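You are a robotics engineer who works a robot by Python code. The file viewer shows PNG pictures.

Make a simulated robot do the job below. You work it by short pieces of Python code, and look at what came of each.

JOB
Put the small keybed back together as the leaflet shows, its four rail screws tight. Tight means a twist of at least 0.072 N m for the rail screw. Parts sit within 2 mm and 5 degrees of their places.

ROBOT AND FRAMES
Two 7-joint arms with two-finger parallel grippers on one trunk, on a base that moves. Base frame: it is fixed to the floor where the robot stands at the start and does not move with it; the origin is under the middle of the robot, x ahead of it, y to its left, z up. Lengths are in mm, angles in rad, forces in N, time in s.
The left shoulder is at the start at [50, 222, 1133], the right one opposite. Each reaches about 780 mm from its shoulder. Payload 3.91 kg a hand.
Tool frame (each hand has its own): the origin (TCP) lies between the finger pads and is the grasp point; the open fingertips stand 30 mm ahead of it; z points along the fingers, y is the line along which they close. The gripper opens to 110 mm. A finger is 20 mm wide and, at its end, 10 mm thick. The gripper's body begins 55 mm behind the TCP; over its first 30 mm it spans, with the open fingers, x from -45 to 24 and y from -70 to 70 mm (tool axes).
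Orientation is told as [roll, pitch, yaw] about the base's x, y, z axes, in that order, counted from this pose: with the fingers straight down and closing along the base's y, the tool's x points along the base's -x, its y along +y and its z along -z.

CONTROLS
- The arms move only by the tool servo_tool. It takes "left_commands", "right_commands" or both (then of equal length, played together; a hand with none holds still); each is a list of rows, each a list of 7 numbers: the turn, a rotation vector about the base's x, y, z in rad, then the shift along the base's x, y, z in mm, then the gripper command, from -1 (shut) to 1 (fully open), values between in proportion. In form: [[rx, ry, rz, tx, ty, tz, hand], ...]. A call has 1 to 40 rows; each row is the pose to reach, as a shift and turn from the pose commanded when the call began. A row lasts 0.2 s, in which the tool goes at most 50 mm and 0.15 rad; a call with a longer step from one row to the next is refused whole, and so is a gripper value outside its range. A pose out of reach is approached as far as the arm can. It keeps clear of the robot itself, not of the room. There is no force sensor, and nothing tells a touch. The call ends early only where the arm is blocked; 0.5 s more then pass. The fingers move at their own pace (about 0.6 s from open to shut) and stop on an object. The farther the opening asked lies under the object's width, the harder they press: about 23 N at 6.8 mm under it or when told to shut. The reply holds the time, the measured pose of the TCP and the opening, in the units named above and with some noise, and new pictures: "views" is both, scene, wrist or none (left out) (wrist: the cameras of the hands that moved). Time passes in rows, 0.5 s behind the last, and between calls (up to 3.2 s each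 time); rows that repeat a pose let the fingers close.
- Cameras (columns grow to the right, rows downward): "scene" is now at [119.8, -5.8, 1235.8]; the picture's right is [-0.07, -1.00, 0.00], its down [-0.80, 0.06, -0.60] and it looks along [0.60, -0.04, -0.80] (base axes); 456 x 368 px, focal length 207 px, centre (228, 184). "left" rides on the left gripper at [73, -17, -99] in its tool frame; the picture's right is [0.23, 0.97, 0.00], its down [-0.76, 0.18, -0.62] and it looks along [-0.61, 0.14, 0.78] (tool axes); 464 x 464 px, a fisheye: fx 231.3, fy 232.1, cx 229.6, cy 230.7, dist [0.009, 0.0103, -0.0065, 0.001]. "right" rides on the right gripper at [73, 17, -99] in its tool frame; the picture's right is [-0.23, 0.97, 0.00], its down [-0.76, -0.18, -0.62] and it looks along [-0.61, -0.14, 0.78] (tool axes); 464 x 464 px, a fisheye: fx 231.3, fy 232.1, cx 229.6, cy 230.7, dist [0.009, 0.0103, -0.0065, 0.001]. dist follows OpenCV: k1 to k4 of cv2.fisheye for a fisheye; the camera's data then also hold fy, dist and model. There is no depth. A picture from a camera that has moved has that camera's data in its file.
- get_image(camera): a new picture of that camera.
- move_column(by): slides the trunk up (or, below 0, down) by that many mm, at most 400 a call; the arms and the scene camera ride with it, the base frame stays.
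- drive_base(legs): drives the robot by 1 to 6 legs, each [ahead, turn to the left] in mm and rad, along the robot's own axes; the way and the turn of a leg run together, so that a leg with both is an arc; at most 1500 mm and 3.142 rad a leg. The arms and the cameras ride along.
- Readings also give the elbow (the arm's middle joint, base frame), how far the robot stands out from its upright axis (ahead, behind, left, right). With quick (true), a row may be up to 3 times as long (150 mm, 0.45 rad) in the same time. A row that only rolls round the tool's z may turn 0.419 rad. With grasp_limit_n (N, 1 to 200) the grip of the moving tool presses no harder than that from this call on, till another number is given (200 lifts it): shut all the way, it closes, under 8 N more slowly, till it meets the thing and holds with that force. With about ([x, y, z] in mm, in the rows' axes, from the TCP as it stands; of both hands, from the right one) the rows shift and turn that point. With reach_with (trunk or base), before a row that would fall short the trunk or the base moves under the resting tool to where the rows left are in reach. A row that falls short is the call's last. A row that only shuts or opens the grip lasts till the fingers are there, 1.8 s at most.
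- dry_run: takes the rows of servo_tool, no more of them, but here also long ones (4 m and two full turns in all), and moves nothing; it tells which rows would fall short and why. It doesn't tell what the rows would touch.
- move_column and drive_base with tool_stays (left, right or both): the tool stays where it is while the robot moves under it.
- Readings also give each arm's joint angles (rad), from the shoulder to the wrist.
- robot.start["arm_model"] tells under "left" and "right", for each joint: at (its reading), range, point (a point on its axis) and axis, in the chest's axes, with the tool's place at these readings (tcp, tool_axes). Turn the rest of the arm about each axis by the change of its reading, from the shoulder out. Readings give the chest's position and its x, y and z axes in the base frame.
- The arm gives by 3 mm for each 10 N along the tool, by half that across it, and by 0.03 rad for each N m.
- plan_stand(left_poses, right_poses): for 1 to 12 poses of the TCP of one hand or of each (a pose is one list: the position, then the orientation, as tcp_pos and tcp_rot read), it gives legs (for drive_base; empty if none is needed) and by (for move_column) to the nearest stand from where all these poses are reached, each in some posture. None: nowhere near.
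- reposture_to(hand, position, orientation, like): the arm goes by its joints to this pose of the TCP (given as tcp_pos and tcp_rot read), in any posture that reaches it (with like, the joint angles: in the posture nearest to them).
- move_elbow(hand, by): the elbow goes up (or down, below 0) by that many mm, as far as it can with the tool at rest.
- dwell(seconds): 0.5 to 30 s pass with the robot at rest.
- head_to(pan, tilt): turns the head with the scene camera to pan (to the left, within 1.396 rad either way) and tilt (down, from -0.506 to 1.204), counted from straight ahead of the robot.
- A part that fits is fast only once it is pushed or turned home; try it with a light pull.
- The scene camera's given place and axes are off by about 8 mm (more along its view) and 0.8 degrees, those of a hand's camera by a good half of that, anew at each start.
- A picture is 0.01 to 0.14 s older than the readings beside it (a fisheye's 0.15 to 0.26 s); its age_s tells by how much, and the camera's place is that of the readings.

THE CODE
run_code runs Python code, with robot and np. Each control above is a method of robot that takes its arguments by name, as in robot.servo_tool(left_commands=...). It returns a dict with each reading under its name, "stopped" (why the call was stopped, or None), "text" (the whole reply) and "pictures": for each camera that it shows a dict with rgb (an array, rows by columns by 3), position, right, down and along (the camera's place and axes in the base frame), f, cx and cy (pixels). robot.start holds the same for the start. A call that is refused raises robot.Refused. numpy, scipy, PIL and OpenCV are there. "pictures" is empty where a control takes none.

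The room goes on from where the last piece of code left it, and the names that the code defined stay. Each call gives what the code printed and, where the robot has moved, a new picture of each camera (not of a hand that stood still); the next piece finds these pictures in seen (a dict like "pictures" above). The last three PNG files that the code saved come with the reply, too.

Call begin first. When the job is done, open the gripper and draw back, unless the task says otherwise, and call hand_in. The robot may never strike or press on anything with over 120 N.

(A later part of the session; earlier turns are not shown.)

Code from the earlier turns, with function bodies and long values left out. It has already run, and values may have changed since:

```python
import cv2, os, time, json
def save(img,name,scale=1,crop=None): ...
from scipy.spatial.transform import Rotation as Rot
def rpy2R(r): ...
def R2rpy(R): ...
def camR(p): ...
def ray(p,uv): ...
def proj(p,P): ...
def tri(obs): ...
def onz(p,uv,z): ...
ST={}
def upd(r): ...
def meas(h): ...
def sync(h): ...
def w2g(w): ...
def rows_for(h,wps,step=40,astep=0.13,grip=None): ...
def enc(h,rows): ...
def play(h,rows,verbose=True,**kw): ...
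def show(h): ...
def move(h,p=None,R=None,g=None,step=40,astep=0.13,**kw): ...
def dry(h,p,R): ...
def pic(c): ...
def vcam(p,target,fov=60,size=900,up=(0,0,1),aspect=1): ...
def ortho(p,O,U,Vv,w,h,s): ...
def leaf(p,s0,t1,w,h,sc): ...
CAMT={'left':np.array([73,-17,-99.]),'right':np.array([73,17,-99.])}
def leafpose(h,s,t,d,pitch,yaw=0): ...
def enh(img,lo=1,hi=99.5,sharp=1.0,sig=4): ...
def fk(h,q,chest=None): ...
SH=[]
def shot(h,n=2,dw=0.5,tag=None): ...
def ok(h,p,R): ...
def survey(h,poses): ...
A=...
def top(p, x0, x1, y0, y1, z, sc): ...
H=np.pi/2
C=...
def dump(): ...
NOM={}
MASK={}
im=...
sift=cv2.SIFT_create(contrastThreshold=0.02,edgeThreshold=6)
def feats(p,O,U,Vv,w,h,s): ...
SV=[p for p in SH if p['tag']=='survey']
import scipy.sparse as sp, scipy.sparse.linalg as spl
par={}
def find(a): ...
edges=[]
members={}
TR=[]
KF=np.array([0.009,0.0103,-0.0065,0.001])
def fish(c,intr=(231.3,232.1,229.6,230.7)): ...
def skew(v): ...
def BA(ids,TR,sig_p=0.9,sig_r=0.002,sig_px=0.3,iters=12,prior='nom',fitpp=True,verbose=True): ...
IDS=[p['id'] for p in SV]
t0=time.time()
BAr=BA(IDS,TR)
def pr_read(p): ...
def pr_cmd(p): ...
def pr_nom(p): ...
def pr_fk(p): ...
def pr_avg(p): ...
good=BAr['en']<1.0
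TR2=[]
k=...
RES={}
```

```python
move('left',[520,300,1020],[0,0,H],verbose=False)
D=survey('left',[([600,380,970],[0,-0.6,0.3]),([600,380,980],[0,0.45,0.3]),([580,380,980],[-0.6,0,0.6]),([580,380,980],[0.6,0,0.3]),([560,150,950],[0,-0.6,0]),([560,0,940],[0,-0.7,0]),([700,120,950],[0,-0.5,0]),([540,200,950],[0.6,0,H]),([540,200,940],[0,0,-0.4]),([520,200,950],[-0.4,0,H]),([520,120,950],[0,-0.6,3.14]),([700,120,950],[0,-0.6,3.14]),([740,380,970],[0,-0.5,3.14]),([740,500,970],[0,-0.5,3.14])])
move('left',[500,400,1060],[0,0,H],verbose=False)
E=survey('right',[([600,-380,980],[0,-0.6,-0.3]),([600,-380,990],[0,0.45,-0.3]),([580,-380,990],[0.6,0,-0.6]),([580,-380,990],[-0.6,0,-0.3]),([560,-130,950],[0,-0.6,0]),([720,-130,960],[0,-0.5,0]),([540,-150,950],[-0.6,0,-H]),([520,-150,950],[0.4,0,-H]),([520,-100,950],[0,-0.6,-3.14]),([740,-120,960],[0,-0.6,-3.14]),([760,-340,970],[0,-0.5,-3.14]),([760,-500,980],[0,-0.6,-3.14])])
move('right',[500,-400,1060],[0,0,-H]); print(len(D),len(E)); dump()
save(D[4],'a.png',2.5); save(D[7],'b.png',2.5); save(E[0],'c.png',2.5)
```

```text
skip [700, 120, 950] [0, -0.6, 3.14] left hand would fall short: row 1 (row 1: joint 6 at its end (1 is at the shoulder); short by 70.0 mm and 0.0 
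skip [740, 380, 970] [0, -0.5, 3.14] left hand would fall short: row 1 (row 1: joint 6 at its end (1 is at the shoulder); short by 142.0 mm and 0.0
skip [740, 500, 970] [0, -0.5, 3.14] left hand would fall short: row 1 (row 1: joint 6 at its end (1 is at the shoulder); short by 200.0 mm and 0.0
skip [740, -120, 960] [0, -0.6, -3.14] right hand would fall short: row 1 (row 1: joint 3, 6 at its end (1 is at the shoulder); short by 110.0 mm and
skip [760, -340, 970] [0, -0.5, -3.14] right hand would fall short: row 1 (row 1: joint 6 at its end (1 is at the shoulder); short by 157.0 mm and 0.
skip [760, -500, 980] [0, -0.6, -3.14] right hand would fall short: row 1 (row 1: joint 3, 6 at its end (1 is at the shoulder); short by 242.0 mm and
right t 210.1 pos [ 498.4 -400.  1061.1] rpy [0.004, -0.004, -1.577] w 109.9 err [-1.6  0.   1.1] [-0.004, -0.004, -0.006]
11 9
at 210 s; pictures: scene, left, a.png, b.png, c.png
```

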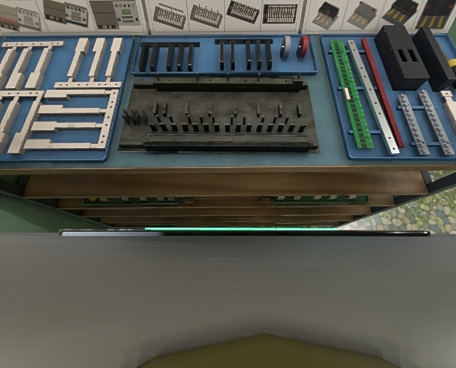

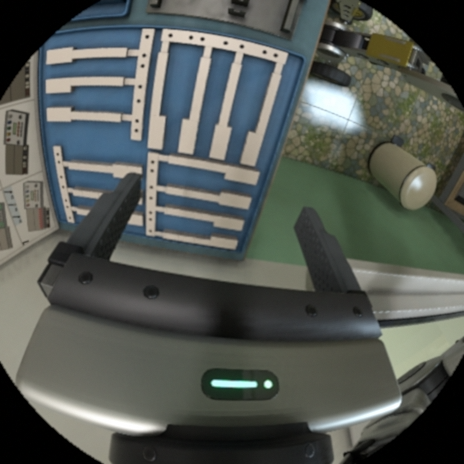

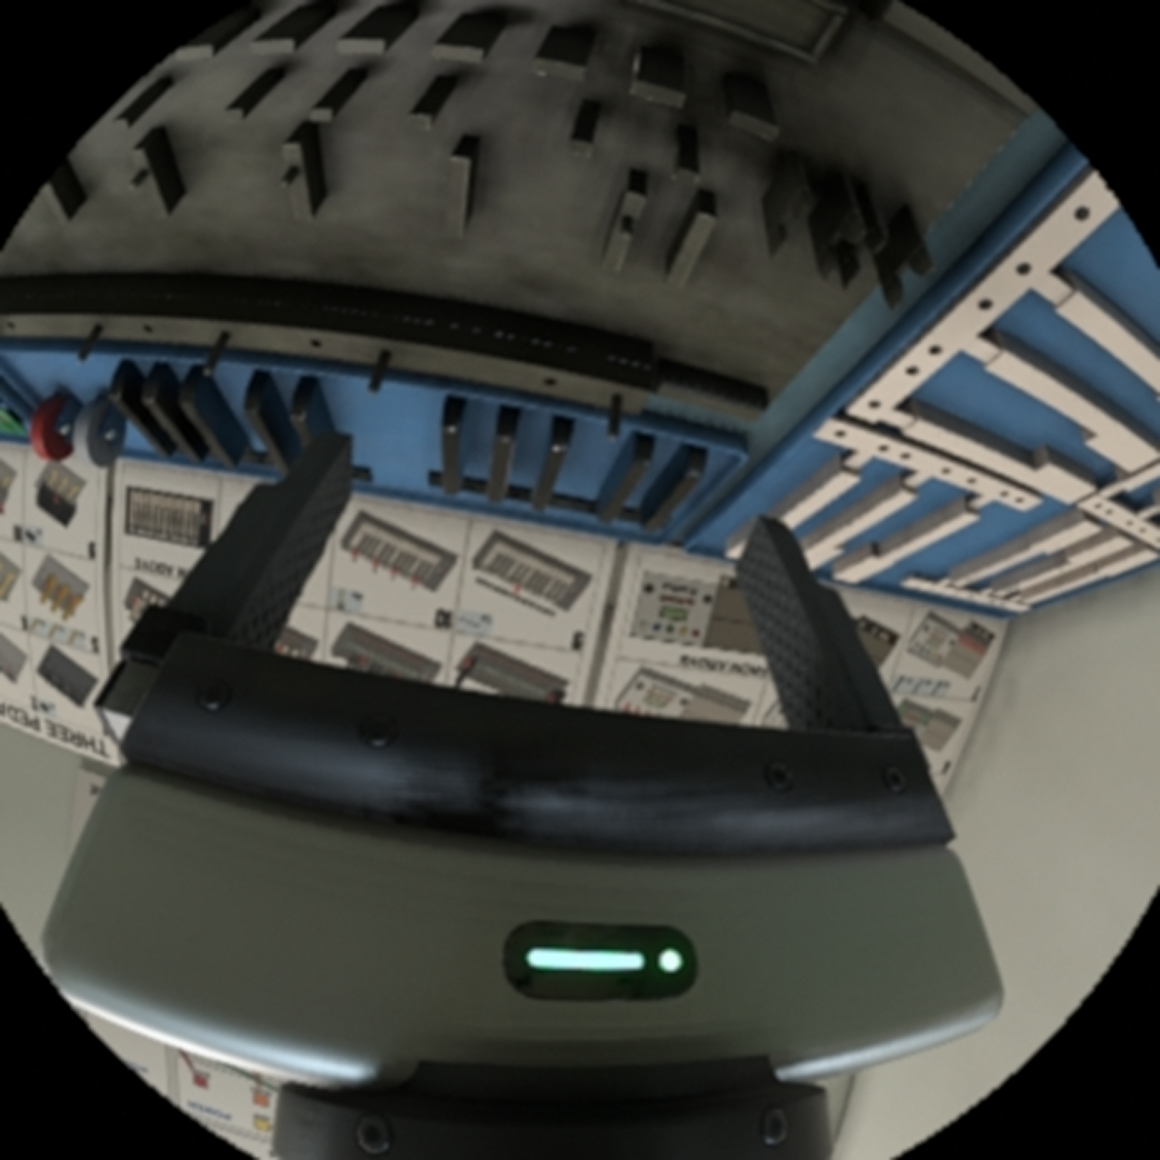

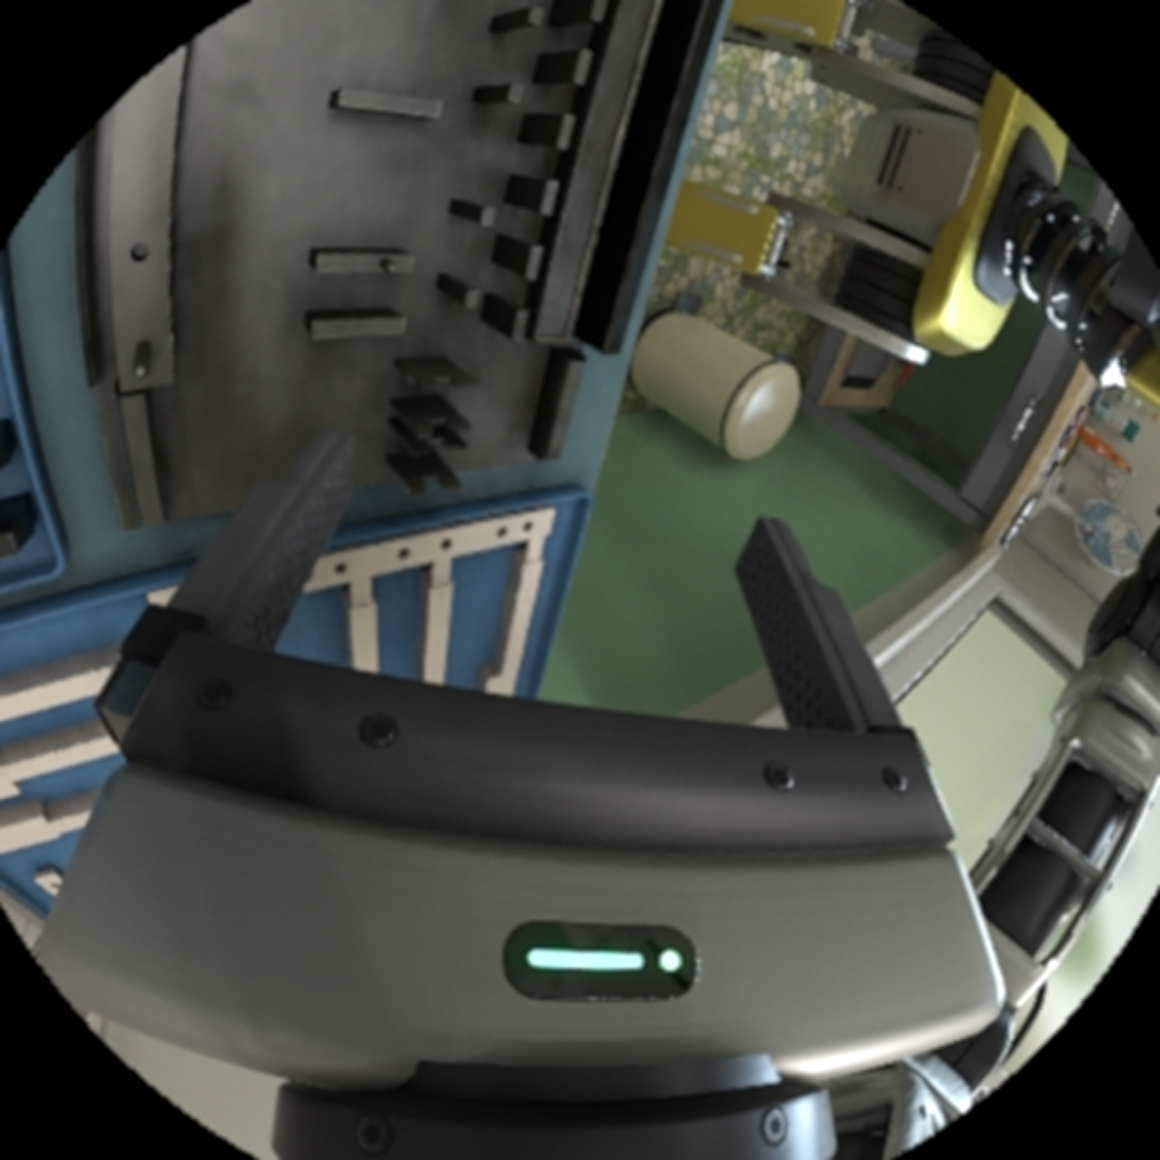

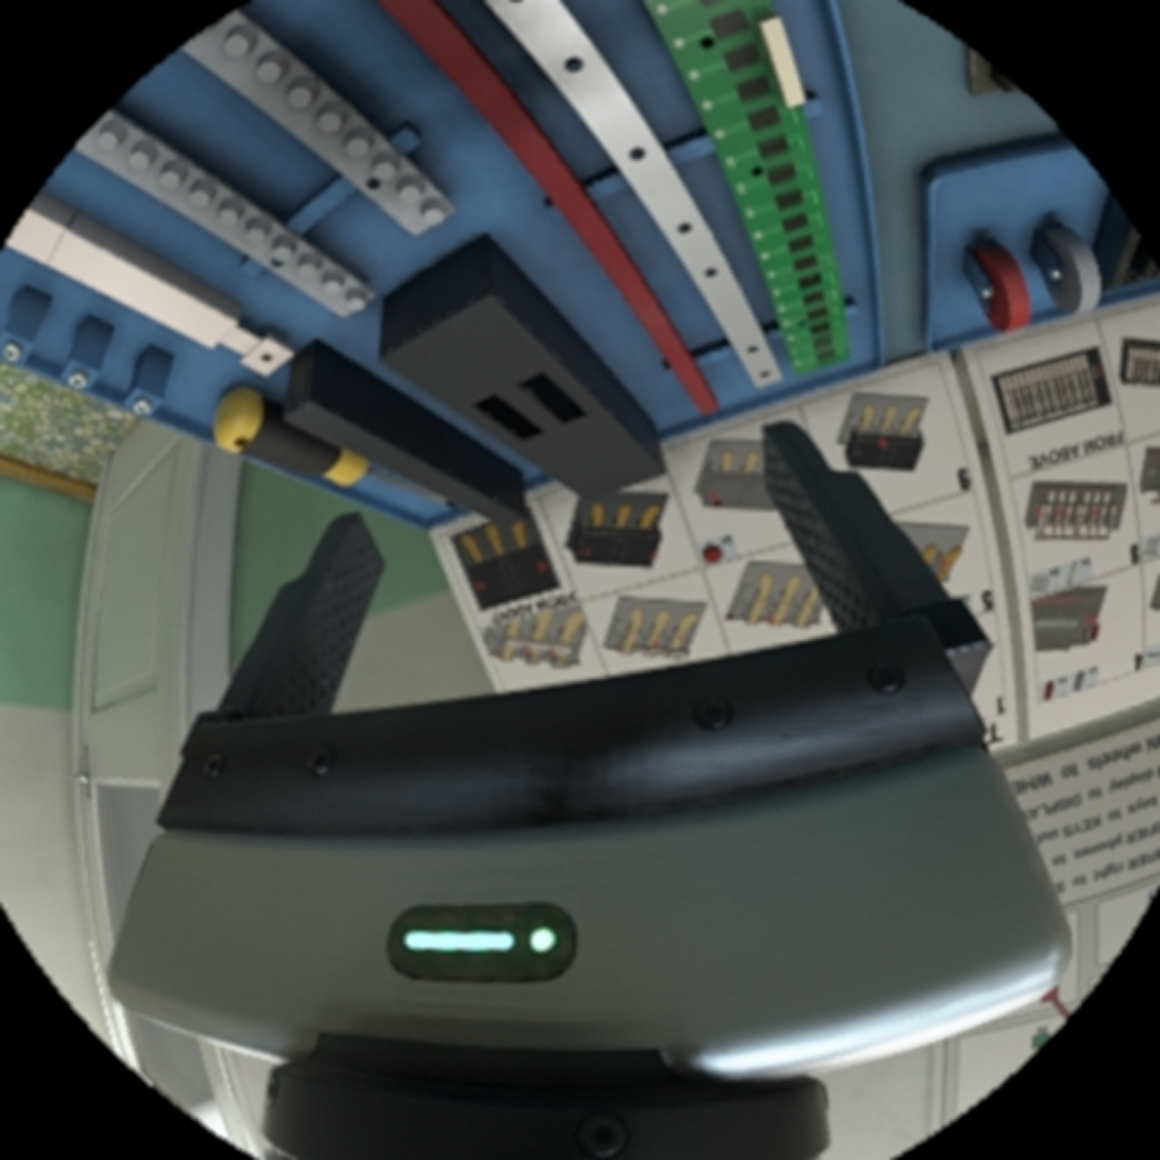

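```python
def gridmap(p,O,U,Vv,w,h,s,k=6):
    O,U,Vv=[np.array(a,float) for a in(O,U,Vv)]
    W,Hh=int(round(w*s)),int(round(h*s)); nu,nv=W//k+2,Hh//k+2
    u,v=np.meshgrid(np.arange(nu)*k/s,np.arange(nv)*k/s)
    X=O+u[...,None]*U+v[...,None]*Vv
    uv=proj(p,X); D=X-p['position']; dist=np.linalg.norm(D,axis=2); cs=np.abs(D@np.cross(U,Vv))/dist
    G=np.dstack([uv,cs,dist]).astype(np.float32)
    G=cv2.warpAffine(G,np.array([[1/k,0,0],[0,1/k,0]]),(W,Hh),flags=cv2.INTER_LINEAR|cv2.WARP_INVERSE_MAP) if False else None or G
    iu=np.arange(W)/k; iv=np.arange(Hh)/k; u0=iu.astype(int); v0=iv.astype(int); fu=(iu-u0).astype(np.float32)[None,:,None]; fv=(iv-v0).astype(np.float32)[:,None,None]
    G=G[:,u0]*(1-fu)+G[:,u0+1]*fu; G=G[v0]*(1-fv)+G[v0+1]*fv
    return G
def ortho(p,O,U,Vv,w,h,s):
    G=gridmap(p,O,U,Vv,w,h,s); return cv2.remap(p['rgb'],G[...,0],G[...,1],cv2.INTER_CUBIC)
def feats(p,O,U,Vv,w,h,s):
    O,U,Vv=[np.array(a,float) for a in(O,U,Vv)]
    G=gridmap(p,O,U,Vv,w,h,s)
    g=cv2.remap(cv2.cvtColor(p['rgb'],cv2.COLOR_RGB2GRAY),G[...,0],G[...,1],cv2.INTER_CUBIC)
    m=cv2.remap(MASK[p['name']],G[...,0],G[...,1],cv2.INTER_NEAREST)
    m[G[...,2]<0.55]=0; m=cv2.erode(m,np.ones((13,13)))
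    kp=sift.detect(g,m); seen_=set(); k2=[]
    for k in kp:
        key=(round(k.pt[0],1),round(k.pt[1],1))
        if key in seen_ or k.size>14: continue
        seen_.add(key); k.angle=0; k2.append(k)
    k2,d=sift.compute(g,k2)
    xy=np.array([k.pt for k in k2])-0.25
    X=O+xy[:,:1]/s*U+xy[:,1:]/s*Vv
    return dict(X=X,uv=proj(p,X),d=d,sz=np.array([k.size for k in k2])/s)
SV=[p for p in SH if p['tag']=='survey']
t0=time.time()
for p in SV:
    if 'F' not in p:
        y=p['position'][1]; p['F']=feats(p,[840,min(680,y+330),835],[0,-1,0],[-1,0,0],660,420,1.3)
def setpose(p,P,R): p['position']=np.array(P); p['right'],p['down'],p['along']=R[:,0].copy(),R[:,1].copy(),R[:,2].copy()
he=RES['avg']['he']
for p in SV:
    t,R=pr_avg(p); h=p['name']; k=0 if h=='left' else 1
    Rn=R@NOM[h][1]; setpose(p,t+R@CAMT[h]+Rn@he[k,:3],Rn@Rot.from_rotvec(he[k,3:]).as_matrix())
def tracks(SV,ep=0.015):
    for p in SV:
        F=p['F']; F['r']=ray(p,F['uv']); F['dn']=np.sqrt(F['d']/F['d'].sum(1,keepdims=True))
    par={}
    def find(a):
        while par.setdefault(a,a)!=a: a=par[a]
        return a
    edges=[]
    for i,p in enumerate(SV):
        for j in range(i+1,len(SV)):
            q=SV[j]; b=q['position']-p['position']
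            if np.linalg.norm(b)>420: continue
            F,G=p['F'],q['F']
            D=np.linalg.norm(F['X'][:,None,:2]-G['X'][None,:,:2],axis=2)
            Sx=np.sqrt(np.maximum(2-2*F['dn']@G['dn'].T,0)); Sx[D>32]=9
            n=np.cross(b/np.linalg.norm(b),F['r']); n/=np.linalg.norm(n,axis=1)[:,None]
            Sx[np.abs(n@G['r'].T)>ep]=9
            k=Sx.argmin(1); s1=Sx[np.arange(len(k)),k]; s2=np.partition(Sx,1,axis=1)[:,1]
            good=(s1<0.4)&(s1<0.8*s2)&(Sx.argmin(0)[k]==np.arange(len(k)))
            for a in np.nonzero(good)[0]: edges.append((s1[a],(i,a),(j,k[a])))
    edges.sort(key=lambda e:e[0]); members={}
    for s,a,b in edges:
        ra,rb=find(a),find(b)
        if ra==rb: continue
        ma=members.get(ra,{ra[0]:ra[1]}); mb=members.get(rb,{rb[0]:rb[1]})
        if set(ma)&set(mb): continue
        par[rb]=ra; ma.update(mb); members[ra]=ma; members.pop(rb,None)
    TR=[]
    for m in members.values():
        if len(m)<3: continue
        X,res=tri([(SV[i],SV[i]['F']['uv'][a]) for i,a in m.items()])
        if 805<X[2]<890 and np.median(res)<2: TR.append((X,[(SV[i]['id'],SV[i]['F']['uv'][a]) for i,a in m.items()]))
    return TR
def prune(TR,B_,th):
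    good=B_['en']<th; T=[]; k=0
    for j,t in enumerate(TR):
        ob=[o for o,g in zip(t[1],good[k:k+len(t[1])]) if g]; k+=len(t[1])
        if len(ob)>=3: T.append((B_['X'][j],ob))
    return T
TR=tracks(SV); IDS=[p['id'] for p in SV]; print(len(TR),time.time()-t0)
B1=BA(IDS,TR,prior=pr_avg,sig_p=0.45,sig_r=0.0007,iters=8,fitpp=False); TR2=prune(TR,B1,0.8)
B2=BA(IDS,TR2,prior=pr_avg,sig_p=0.45,sig_r=0.0007,iters=8,fitpp=True)
B3=BA(IDS,TR2,prior=pr_avg,sig_p=0.45,sig_r=0.0007,iters=8,fitpp=False); print(time.time()-t0)
```

```text
1028 24.35694932937622
med px 0.21434255038755815 in<1 0.9008301886792452 
he [[ 2.8  -1.92 -6.34 -3.42 14.41  5.62]
 [ 3.92 -0.26 -6.15 -3.    3.23  3.95]] 
dI [[ 0. -0.  0.  0.]
 [ 0. -0.  0.  0.]] 
prior res [0.39 0.35 0.38 0.3  0.38 0.45]
med px 0.17087969979341497 in<1 0.9978221415607985 
he [[ 2.92 -1.65 -6.42 -3.59 17.35  5.85]
 [ 4.1  -0.19 -6.04 -2.48  6.1   4.3 ]] 
dI [[ 0.14 -0.08  0.77  0.19]
 [-0.02 -0.25  0.8  -0.12]] 
prior res [0.39 0.35 0.38 0.28 0.37 0.46]
med px 0.1760325746223555 in<1 0.9989110707803993 
he [[ 2.8  -1.93 -6.34 -3.47 14.38  5.58]
 [ 3.94 -0.29 -6.16 -3.09  3.17  3.94]] 
dI [[ 0. -0.  0.  0.]
 [ 0. -0.  0.  0.]] 
prior res [0.39 0.35 0.37 0.28 0.38 0.44]
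91.38126111030579
at 210 s; pictures: none, as the robot has not moved
```

```python
HE={}; INTR={}
for k,h in enumerate(('left','right')):
    HE[h]=(CAMT[h]+NOM[h][1]@B2['he'][k,:3],NOM[h][1]@Rot.from_rotvec(B2['he'][k,3:]).as_matrix()); INTR[h]=np.array([231.3,232.1,229.6,230.7])+B2['dI'][k]
    print(h,HE[h][0])
def setintr(p): p['f'],p['fy'],p['cx'],p['cy']=INTR[p['name']]
for i,k in enumerate(IDS): setpose(SH[k],B2['P'][i],B2['R'][i]); setintr(SH[k])
def tcp_of(p):
    h=p['name']; R=camR(p)@HE[h][1].T; return p['position']-R@HE[h][0],R
def toolcam(p):
    q=dict(p); setpose(q,*HE[p['name']]); return q
def draw(V,pts,col=(255,0,0),closed=False,dot=False,r=3):
    uv=proj(V,np.array(pts,float)); img=V['rgb']
    if dot:
        for a in uv.reshape(-1,2): cv2.circle(img,(int(round(a[0]*16)),int(round(a[1]*16))),r*16,col,1,cv2.LINE_AA,4)
    else: cv2.polylines(img,[np.round(uv*16).astype(np.int32)],closed,col,1,cv2.LINE_AA,4)
def vcam(p,target,fov=60,size=900,up=(0,0,1),aspect=1,width=None):
    a=np.array(target,float)-p['position']; d=np.linalg.norm(a); a/=d
    rt=np.cross(a,up); rt/=np.linalg.norm(rt); dn=np.cross(a,rt)
    f=size/2/np.tan(np.radians(fov/2)) if width is None else size/width*d
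    Hh=int(size/aspect)
    G=gridmap(p,p['position']+a*f-rt*size/2-dn*Hh/2,rt,dn,size,Hh,1)
    return dict(rgb=cv2.remap(p['rgb'],G[...,0],G[...,1],cv2.INTER_CUBIC),position=p['position'],right=rt,down=dn,along=a,f=f,cx=size/2,cy=Hh/2)
def gam(img,g=0.6,hi=None):
    f=img.astype(np.float32); hi=hi or np.percentile(f,99.7); return (np.clip(f/hi,0,1)**g*255).astype(np.uint8)
ims=[]
for h in('left','right'):
    S=[p for p in SV if p['name']==h]; q=toolcam(S[0]); q['rgb']=np.mean([p['rgb'] for p in S],0).astype(np.uint8); row=[]
    for sy in(-1,1):
        V=vcam(q,[0,sy*57,18],size=600,width=60,up=(0,0,-1)); V['rgb']=gam(V['rgb'],0.8)
        draw(V,[[10,sy*55,-20],[10,sy*55,30],[-10,sy*55,30],[-10,sy*55,-20]]); draw(V,[[10,sy*55,30],[10,sy*65,30],[10,sy*65,0]],(0,255,0)); row.append(V['rgb'])
    ims.append(np.hstack(row))
save(np.vstack(ims),'a.png')
```

```text
left [  78.82  -15.36 -102.99]
right [  75.87   21.88 -103.61]
at 210 s; pictures: a.png
```

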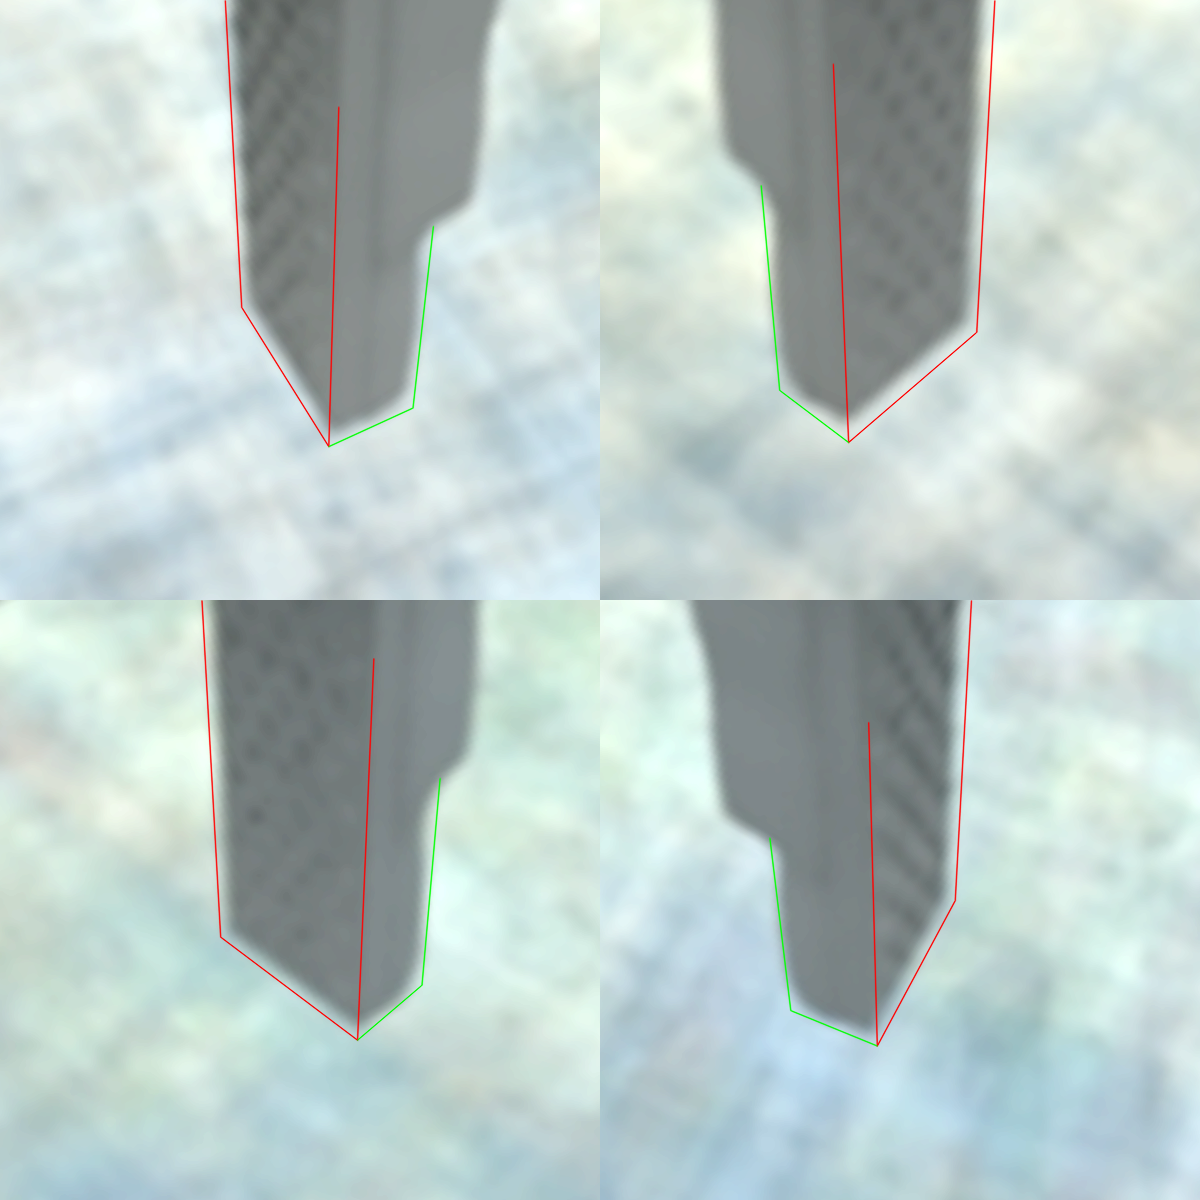

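```python
def visible(p,X,mincos=0.5,m=MASK):
    uv=proj(p,X); D=np.array(X)-p['position']; d=np.linalg.norm(D)
    if not(3<uv[0]<460 and 3<uv[1]<460): return False
    return p.get('mask',m[p['name']])[int(uv[1]),int(uv[0])]>0 and -D[2]/d>mincos
def gridded(img,x1,y1,sc,st=10):
    img=np.ascontiguousarray(img); Hh,W=img.shape[:2]
    for y in np.arange(np.ceil((y1-W/sc)/st)*st,y1,st):
        u=int(round((y1-y)*sc)); cv2.line(img,(u,0),(u,7),(255,255,0),1); cv2.line(img,(u,Hh-7),(u,Hh),(255,255,0),1)
        if y%(2*st)==0: cv2.putText(img,'%d'%y,(u-14,20),0,0.42,(255,255,0),1,cv2.LINE_AA)
    for x in np.arange(np.ceil((x1-Hh/sc)/st)*st,x1,st):
        v=int(round((x1-x)*sc)); cv2.line(img,(0,v),(7,v),(255,255,0),1); cv2.line(img,(W-7,v),(W,v),(255,255,0),1)
        if x%(2*st)==0: cv2.putText(img,'%d'%x,(9,v+4),0,0.42,(255,255,0),1,cv2.LINE_AA)
    return img
def mosaic(x0,x1,y0,y1,z,sc,S=None,pw=6,g=None,grid=10):
    acc=0; ws=1e-12
    for p in (S or SV):
        if abs(p['position'][1]-(y0+y1)/2)>(y1-y0)/2+200: continue
        G=gridmap(p,[x1,y1,z],[0,-1,0],[-1,0,0],y1-y0,x1-x0,sc)
        m=cv2.remap(cv2.blur(cv2.erode(p.get('mask',MASK[p['name']]),np.ones((11,11))),(11,11)),G[...,0],G[...,1],cv2.INTER_LINEAR)/255.
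        w=m*(G[...,2]*150/G[...,3])**pw
        if w.max()<1e-5: continue
        acc=acc+cv2.remap(p['rgb'],G[...,0],G[...,1],cv2.INTER_CUBIC)*w[...,None]; ws=ws+w
    img=np.clip(acc/ws[...,None],0,255).astype(np.uint8)
    if g: img=gam(img,g)
    return gridded(img,x1,y1,sc,grid) if grid else img
def blob(p,X,rad=2.2,search=3.0,sign=-1,sc=4,ret=False):
    n=search+3*rad; img=ortho(p,np.array(X)+[n,n,0],[0,-1,0],[-1,0,0],2*n+1/sc,2*n+1/sc,sc).astype(np.float32).mean(2)
    s=rad*sc*0.6; Dg=sign*(cv2.GaussianBlur(img,(0,0),s*0.7)-cv2.GaussianBlur(img,(0,0),s*1.3))
    c=n*sc; vv,uu=np.mgrid[:Dg.shape[0],:Dg.shape[1]]; D2=np.where(np.hypot(uu-c,vv-c)<=search*sc,Dg,-1e9)
    v,u=np.unravel_index(D2.argmax(),D2.shape)
    if Dg[v-1:v+2,u-1:u+2].max()>Dg[v,u]: return None
    du=0.5*(Dg[v,u-1]-Dg[v,u+1])/(Dg[v,u-1]-2*Dg[v,u]+Dg[v,u+1]-1e-9); dv=0.5*(Dg[v-1,u]-Dg[v+1,u])/(Dg[v-1,u]-2*Dg[v,u]+Dg[v+1,u]-1e-9)
    return np.array(X)+[n-(v+dv)/sc,n-(u+du)/sc,0],Dg[v,u]
def wtri(obs):
    A=np.zeros((3,3)); b=np.zeros(3)
    for p,Q,w in obs:
        d=Q-p['position']; L=np.linalg.norm(d); d/=L; M=(np.eye(3)-np.outer(d,d))*w*(150/L)**2; A+=M; b+=M@Q
    return np.linalg.solve(A+np.eye(3)*1e-9,b)
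def hole3d(X,S=None,rad=2.2,search=3.5,sign=-1,mincos=0.7,maxd=290):
    X=np.array(X,float)
    for it in range(4):
        obs=[]
        for p in (S or SV):
            if np.linalg.norm(p['position']-X)<maxd and visible(p,X,mincos):
                b=blob(p,X,rad,search if it<2 else 1.5,sign)
                if b is not None and b[1]>1.5: obs.append([p,b[0],1.])
        if len(obs)<2: return X*np.nan,0,0
        for k in range(5):
            Y=wtri(obs); e=[np.linalg.norm(np.cross((Q-p['position'])/np.linalg.norm(Q-p['position']),Y-Q)) for p,Q,w in obs]
            for o,ee in zip(obs,e): o[2]=1/(1+(ee/0.3)**2)
        X=Y
    return X,len(obs),round(float(np.median(e)),2)
save(mosaic(420,860,-660,-240,836,3),'a.png')
save(mosaic(420,860,-260,260,838,2.8,g=0.7),'b.png')
save(mosaic(420,860,240,680,838,3),'c.png')
```

```text
at 210 s; pictures: a.png, b.png, c.png
```

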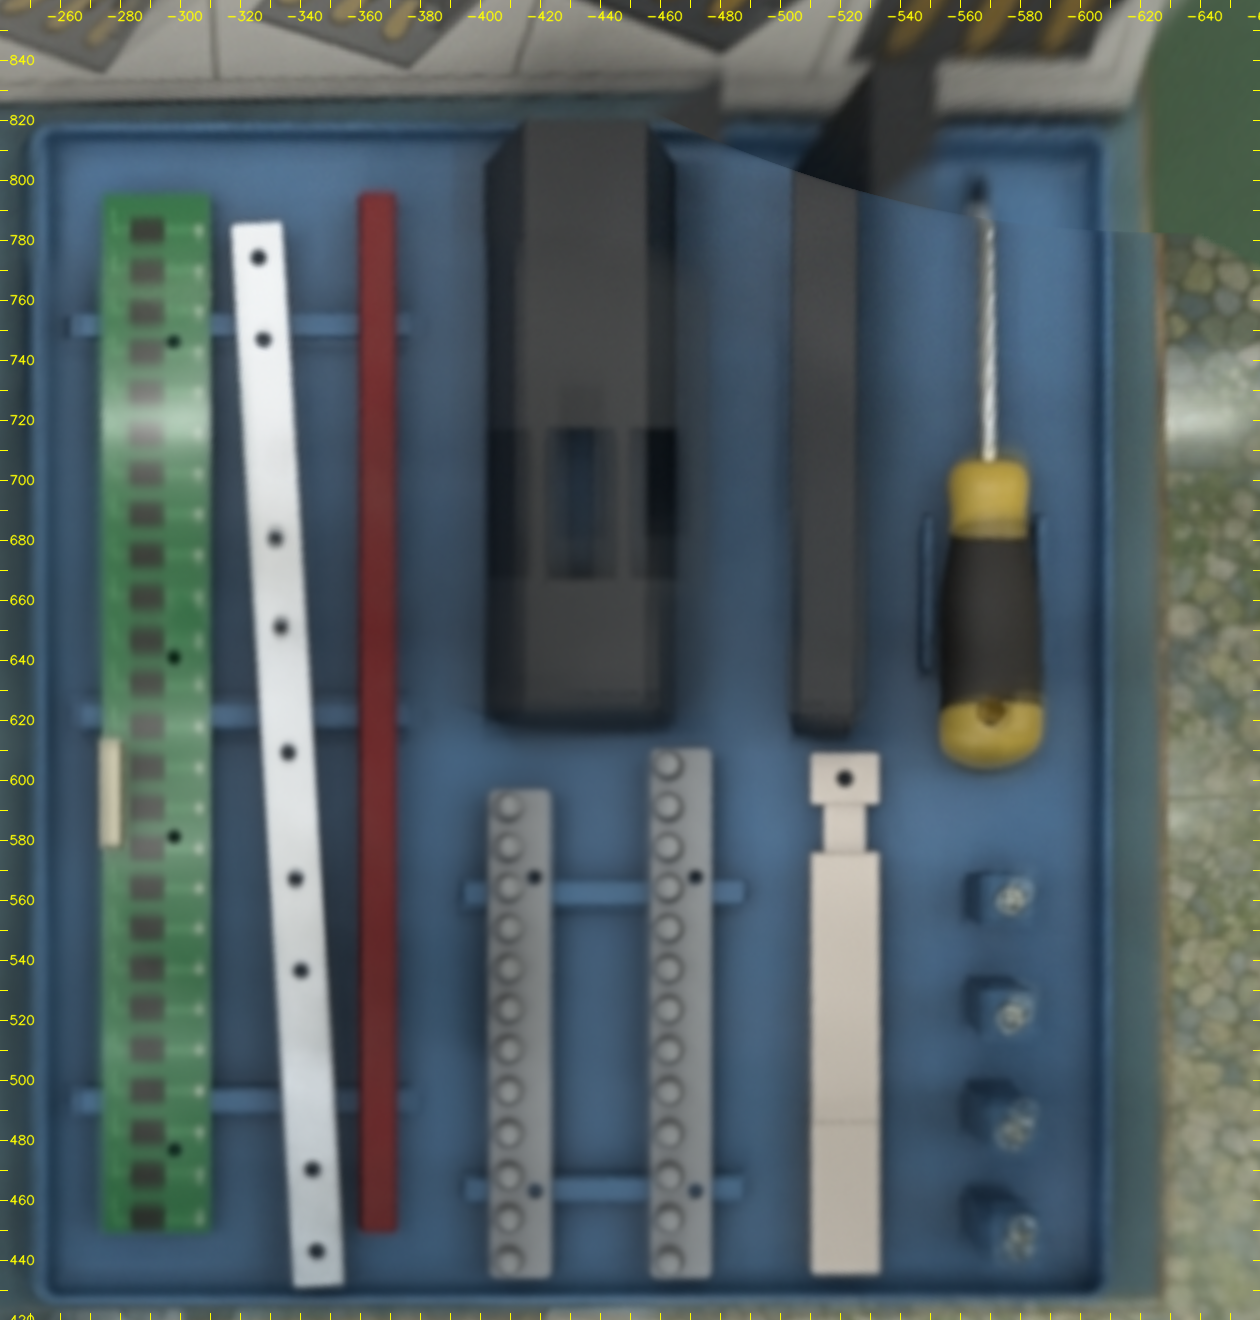

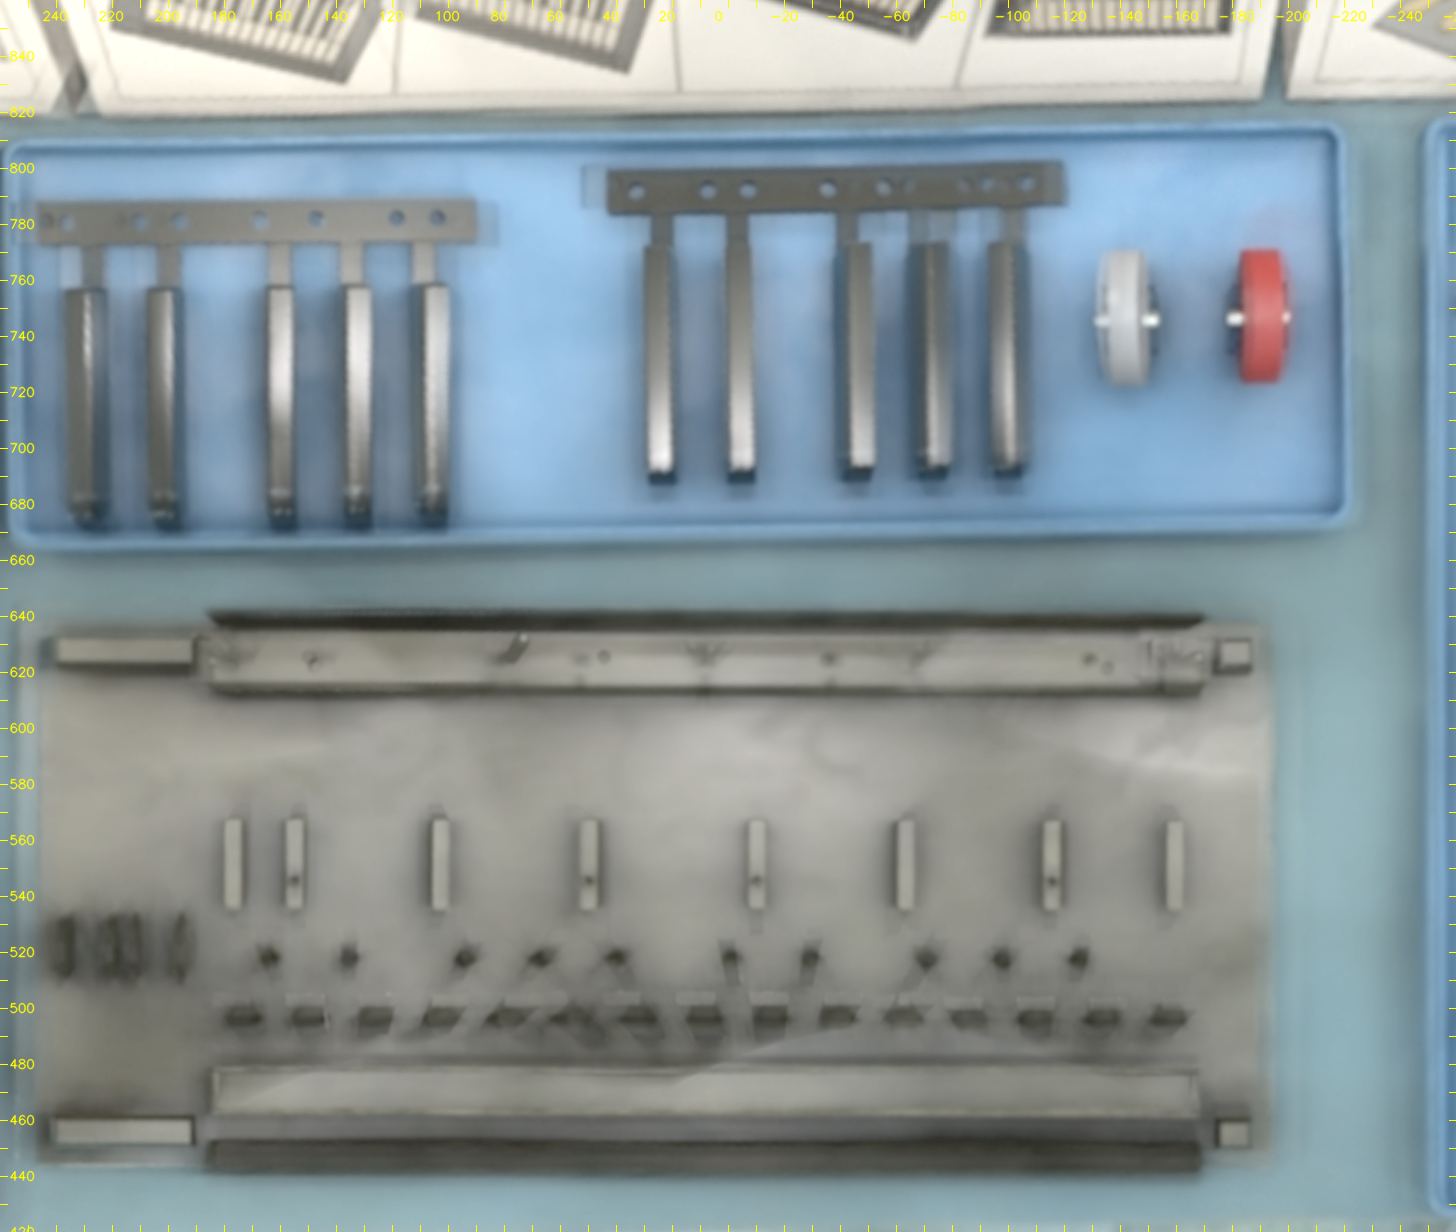

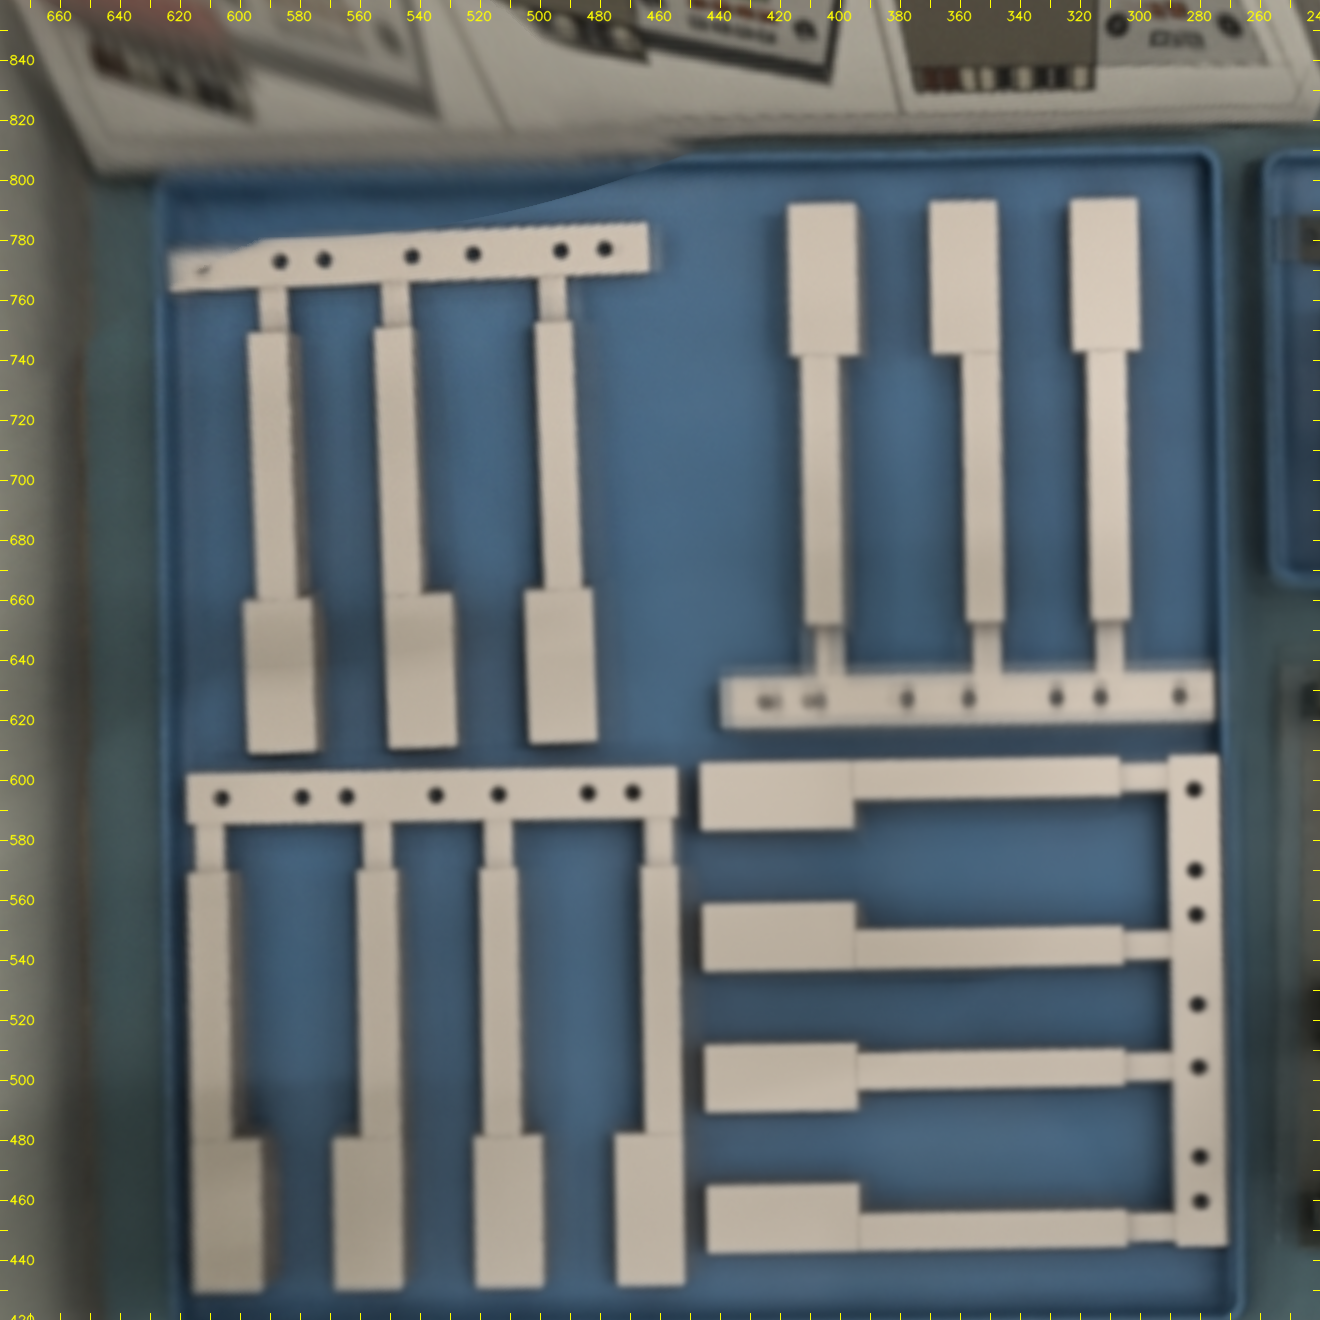

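```python
def px2(u,v,x1,y1,sc): return [x1-v/sc,y1-u/sc]
HO={}
def reg(name,pix,x1,y1,sc,z,**kw):
    out=[]
    for u,v in pix:
        X,n,e=hole3d(px2(u,v,x1,y1,sc)+[z],**kw); out.append(X); print(name,X,n,e)
    HO[name]=np.array(out)
t0=time.time()
reg('pcb',[(174,342),(174,658),(174,837),(174,1150)],860,-240,3,836)
reg('rail',[(258,258),(263,340),(275,538),(281,627),(288,752),(295,879),(301,970),(312,1169),(316,1251)],860,-240,3,836)
reg('r12',[(534,877),(534,1191)],860,-240,3,836)
reg('r13',[(695,877),(695,1191)],860,-240,3,836)
reg('topc',[(845,778)],860,-240,3,836)
reg('w3a',[(204,264),(280,261),(324,260),(412,257),(473,254),(561,251),(605,249)],860,680,3,838,mincos=0.55)
reg('w3b',[(1180,696),(1100,698),(1056,698),(968,699),(907,700),(813,701),(769,702)],860,680,3,834)
reg('w4a',[(221,798),(302,797),(346,797),(436,795),(499,794),(588,793),(632,792)],860,680,3,838)
reg('w4b',[(1194,789),(1195,870),(1196,914),(1198,1004),(1199,1067),(1200,1157),(1200,1201)],860,680,3,838)
for y in(146,45,-36,-128):
    print('screwhole',hole3d([624,y,853],search=5))
print(time.time()-t0)
```

```text
pcb [ 746.55 -297.6   833.52] 5 0.11
pcb [ 641.51 -297.71  833.41] 10 0.07
pcb [ 581.56 -297.73  833.42] 14 0.12
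pcb [ 476.64 -297.83  833.41] 6 0.1
rail [ 773.23 -326.24  840.1 ] 3 0.07
rail [ 746.42 -327.83  839.72] 3 0.08
rail [ 680.52 -331.65  839.68] 7 0.1
rail [ 650.57 -333.34  839.68] 10 0.12
rail [ 608.64 -335.82  839.59] 11 0.1
rail [ 566.7  -338.27  839.7 ] 15 0.13
rail [ 536.74 -340.06  839.62] 11 0.19
rail [ 471.   -343.86  839.56] 8 0.12
rail [ 444.09 -345.48  839.68] 6 0.04
r12 [ 567.92 -418.35  834.26] 10 0.11
r12 [ 462.73 -418.36  835.3 ] 9 0.21
r13 [ 567.91 -471.8   834.37] 10 0.16
r13 [ 462.82 -471.84  835.3 ] 7 0.27
topc [ 600.71 -521.48  835.41] 5 0.18
w3a [nan nan nan] 0 0
w3a [nan nan nan] 0 0
w3a [nan nan nan] 0 0
w3a [nan nan nan] 0 0
w3a [nan nan nan] 0 0
w3a [nan nan nan] 0 0
w3a [nan nan nan] 0 0
w3b [629.75 285.79 831.9 ] 10 0.07
w3b [629.33 312.74 831.88] 12 0.09
w3b [629.06 327.76 831.74] 11 0.09
w3b [628.53 357.73 831.85] 11 0.12
w3b [628.22 378.68 831.83] 10 0.08
w3b [627.68 408.69 831.92] 13 0.07
w3b [627.44 423.7  831.86] 14 0.11
w4a [594.22 606.8  836.  ] 4 0.15
w4a [594.67 579.98 835.99] 3 0.07
w4a [594.83 564.95 835.95] 3 0.12
w4a [595.26 535.07 835.61] 5 0.08
w4a [595.54 514.13 835.67] 6 0.12
w4a [596.01 484.16 835.67] 7 0.08
w4a [596.24 469.12 835.73] 8 0.09
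w4b [597.4  281.87 835.69] 16 0.13
w4b [570.39 281.49 835.71] 15 0.15
w4b [555.39 281.22 835.82] 15 0.11
w4b [525.34 280.79 835.64] 13 0.12
w4b [504.32 280.5  835.69] 11 0.11
w4b [474.34 280.05 835.68] 9 0.12
w4b [459.29 279.78 835.49] 9 0.16
screwhole (array([621.57, 145.86, 852.01]), 20, 0.19)
screwhole (array([621.29,  49.76, 852.13]), 18, 0.14)
screwhole (array([621.08, -34.29, 852.05]), 18, 0.18)
screwhole (array([ 621.03, -130.43,  851.78]), 18, 0.22)
6.736761569976807
at 210 s; pictures: none, as the robot has not moved
```

```python
def side(p,O,U,w,z0,z1,sc,g=0.6,S=None):
    O=np.array([O[0],O[1],z1],float); U=np.array([U[0],U[1],0.])
    img=ortho(p,O,U,[0,0,-1],w,z1-z0,sc)
    if g: img=gam(img,g)
    img=np.ascontiguousarray(img); Hh,W=img.shape[:2]
    for z in range(int(np.ceil(z0/5)*5),int(z1),5):
        v=int(round((z1-z)*sc)); cv2.line(img,(0,v),(8,v),(255,255,0),1); cv2.line(img,(W-8,v),(W,v),(255,255,0),1)
        if z%10==0: cv2.putText(img,'%d'%z,(9,v+4),0,0.42,(255,255,0),1,cv2.LINE_AA)
    ax=int(np.argmax(np.abs(U))); a0=O[ax]; a1=a0+U[ax]*w
    for a in range(int(np.ceil(min(a0,a1)/10)*10),int(max(a0,a1)),10):
        u=int(round((a-a0)/U[ax]*sc)); cv2.line(img,(u,Hh-8),(u,Hh),(255,255,0),1); cv2.putText(img,'%d'%a,(u-14,Hh-10),0,0.4,(255,255,0),1,cv2.LINE_AA)
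    return img
print([(p['id'],p['position'].round().tolist()) for p in D+E])
p=D[4]
save(np.vstack([side(p,[621.3,200],[0,-1],200,815,880,7),side(p,[545.5,200],[0,-1],200,815,865,7),side(p,[518,200],[0,-1],200,815,865,7)]),'a.png')
p=E[4]
save(np.vstack([side(p,[621.3,0],[0,-1],200,815,880,7),side(p,[545.5,0],[0,-1],200,815,865,7),side(p,[497,0],[0,-1],200,815,865,7)]),'b.png')
save(np.hstack([np.vstack([mosaic(440,650,150,260,z,3.4,g=0.7),mosaic(440,650,-210,-100,z,3.4,g=0.7)]) for z in(824,830,846,852)]),'c.png')
```

```text
[(54, [486.0, 329.0, 1010.0]), (55, [579.0, 357.0, 1106.0]), (56, [489.0, 374.0, 1073.0]), (57, [524.0, 288.0, 1056.0]), (58, [437.0, 135.0, 990.0]), (59, [434.0, -15.0, 967.0]), (60, [580.0, 105.0, 1001.0]), (61, [610.0, 121.0, 1025.0]), (62, [460.0, 217.0, 1042.0]), (63, [493.0, 121.0, 1049.0]), (64, [642.0, 134.0, 989.0]), (65, [489.0, -324.0, 1023.0]), (66, [582.0, -352.0, 1117.0]), (67, [493.0, -371.0, 1089.0]), (68, [529.0, -286.0, 1064.0]), (69, [438.0, -108.0, 994.0]), (70, [602.0, -110.0, 1015.0]), (71, [615.0, -75.0, 1023.0]), (72, [499.0, -75.0, 1054.0]), (73, [641.0, -123.0, 992.0])]
at 210 s; pictures: a.png, b.png, c.png
```

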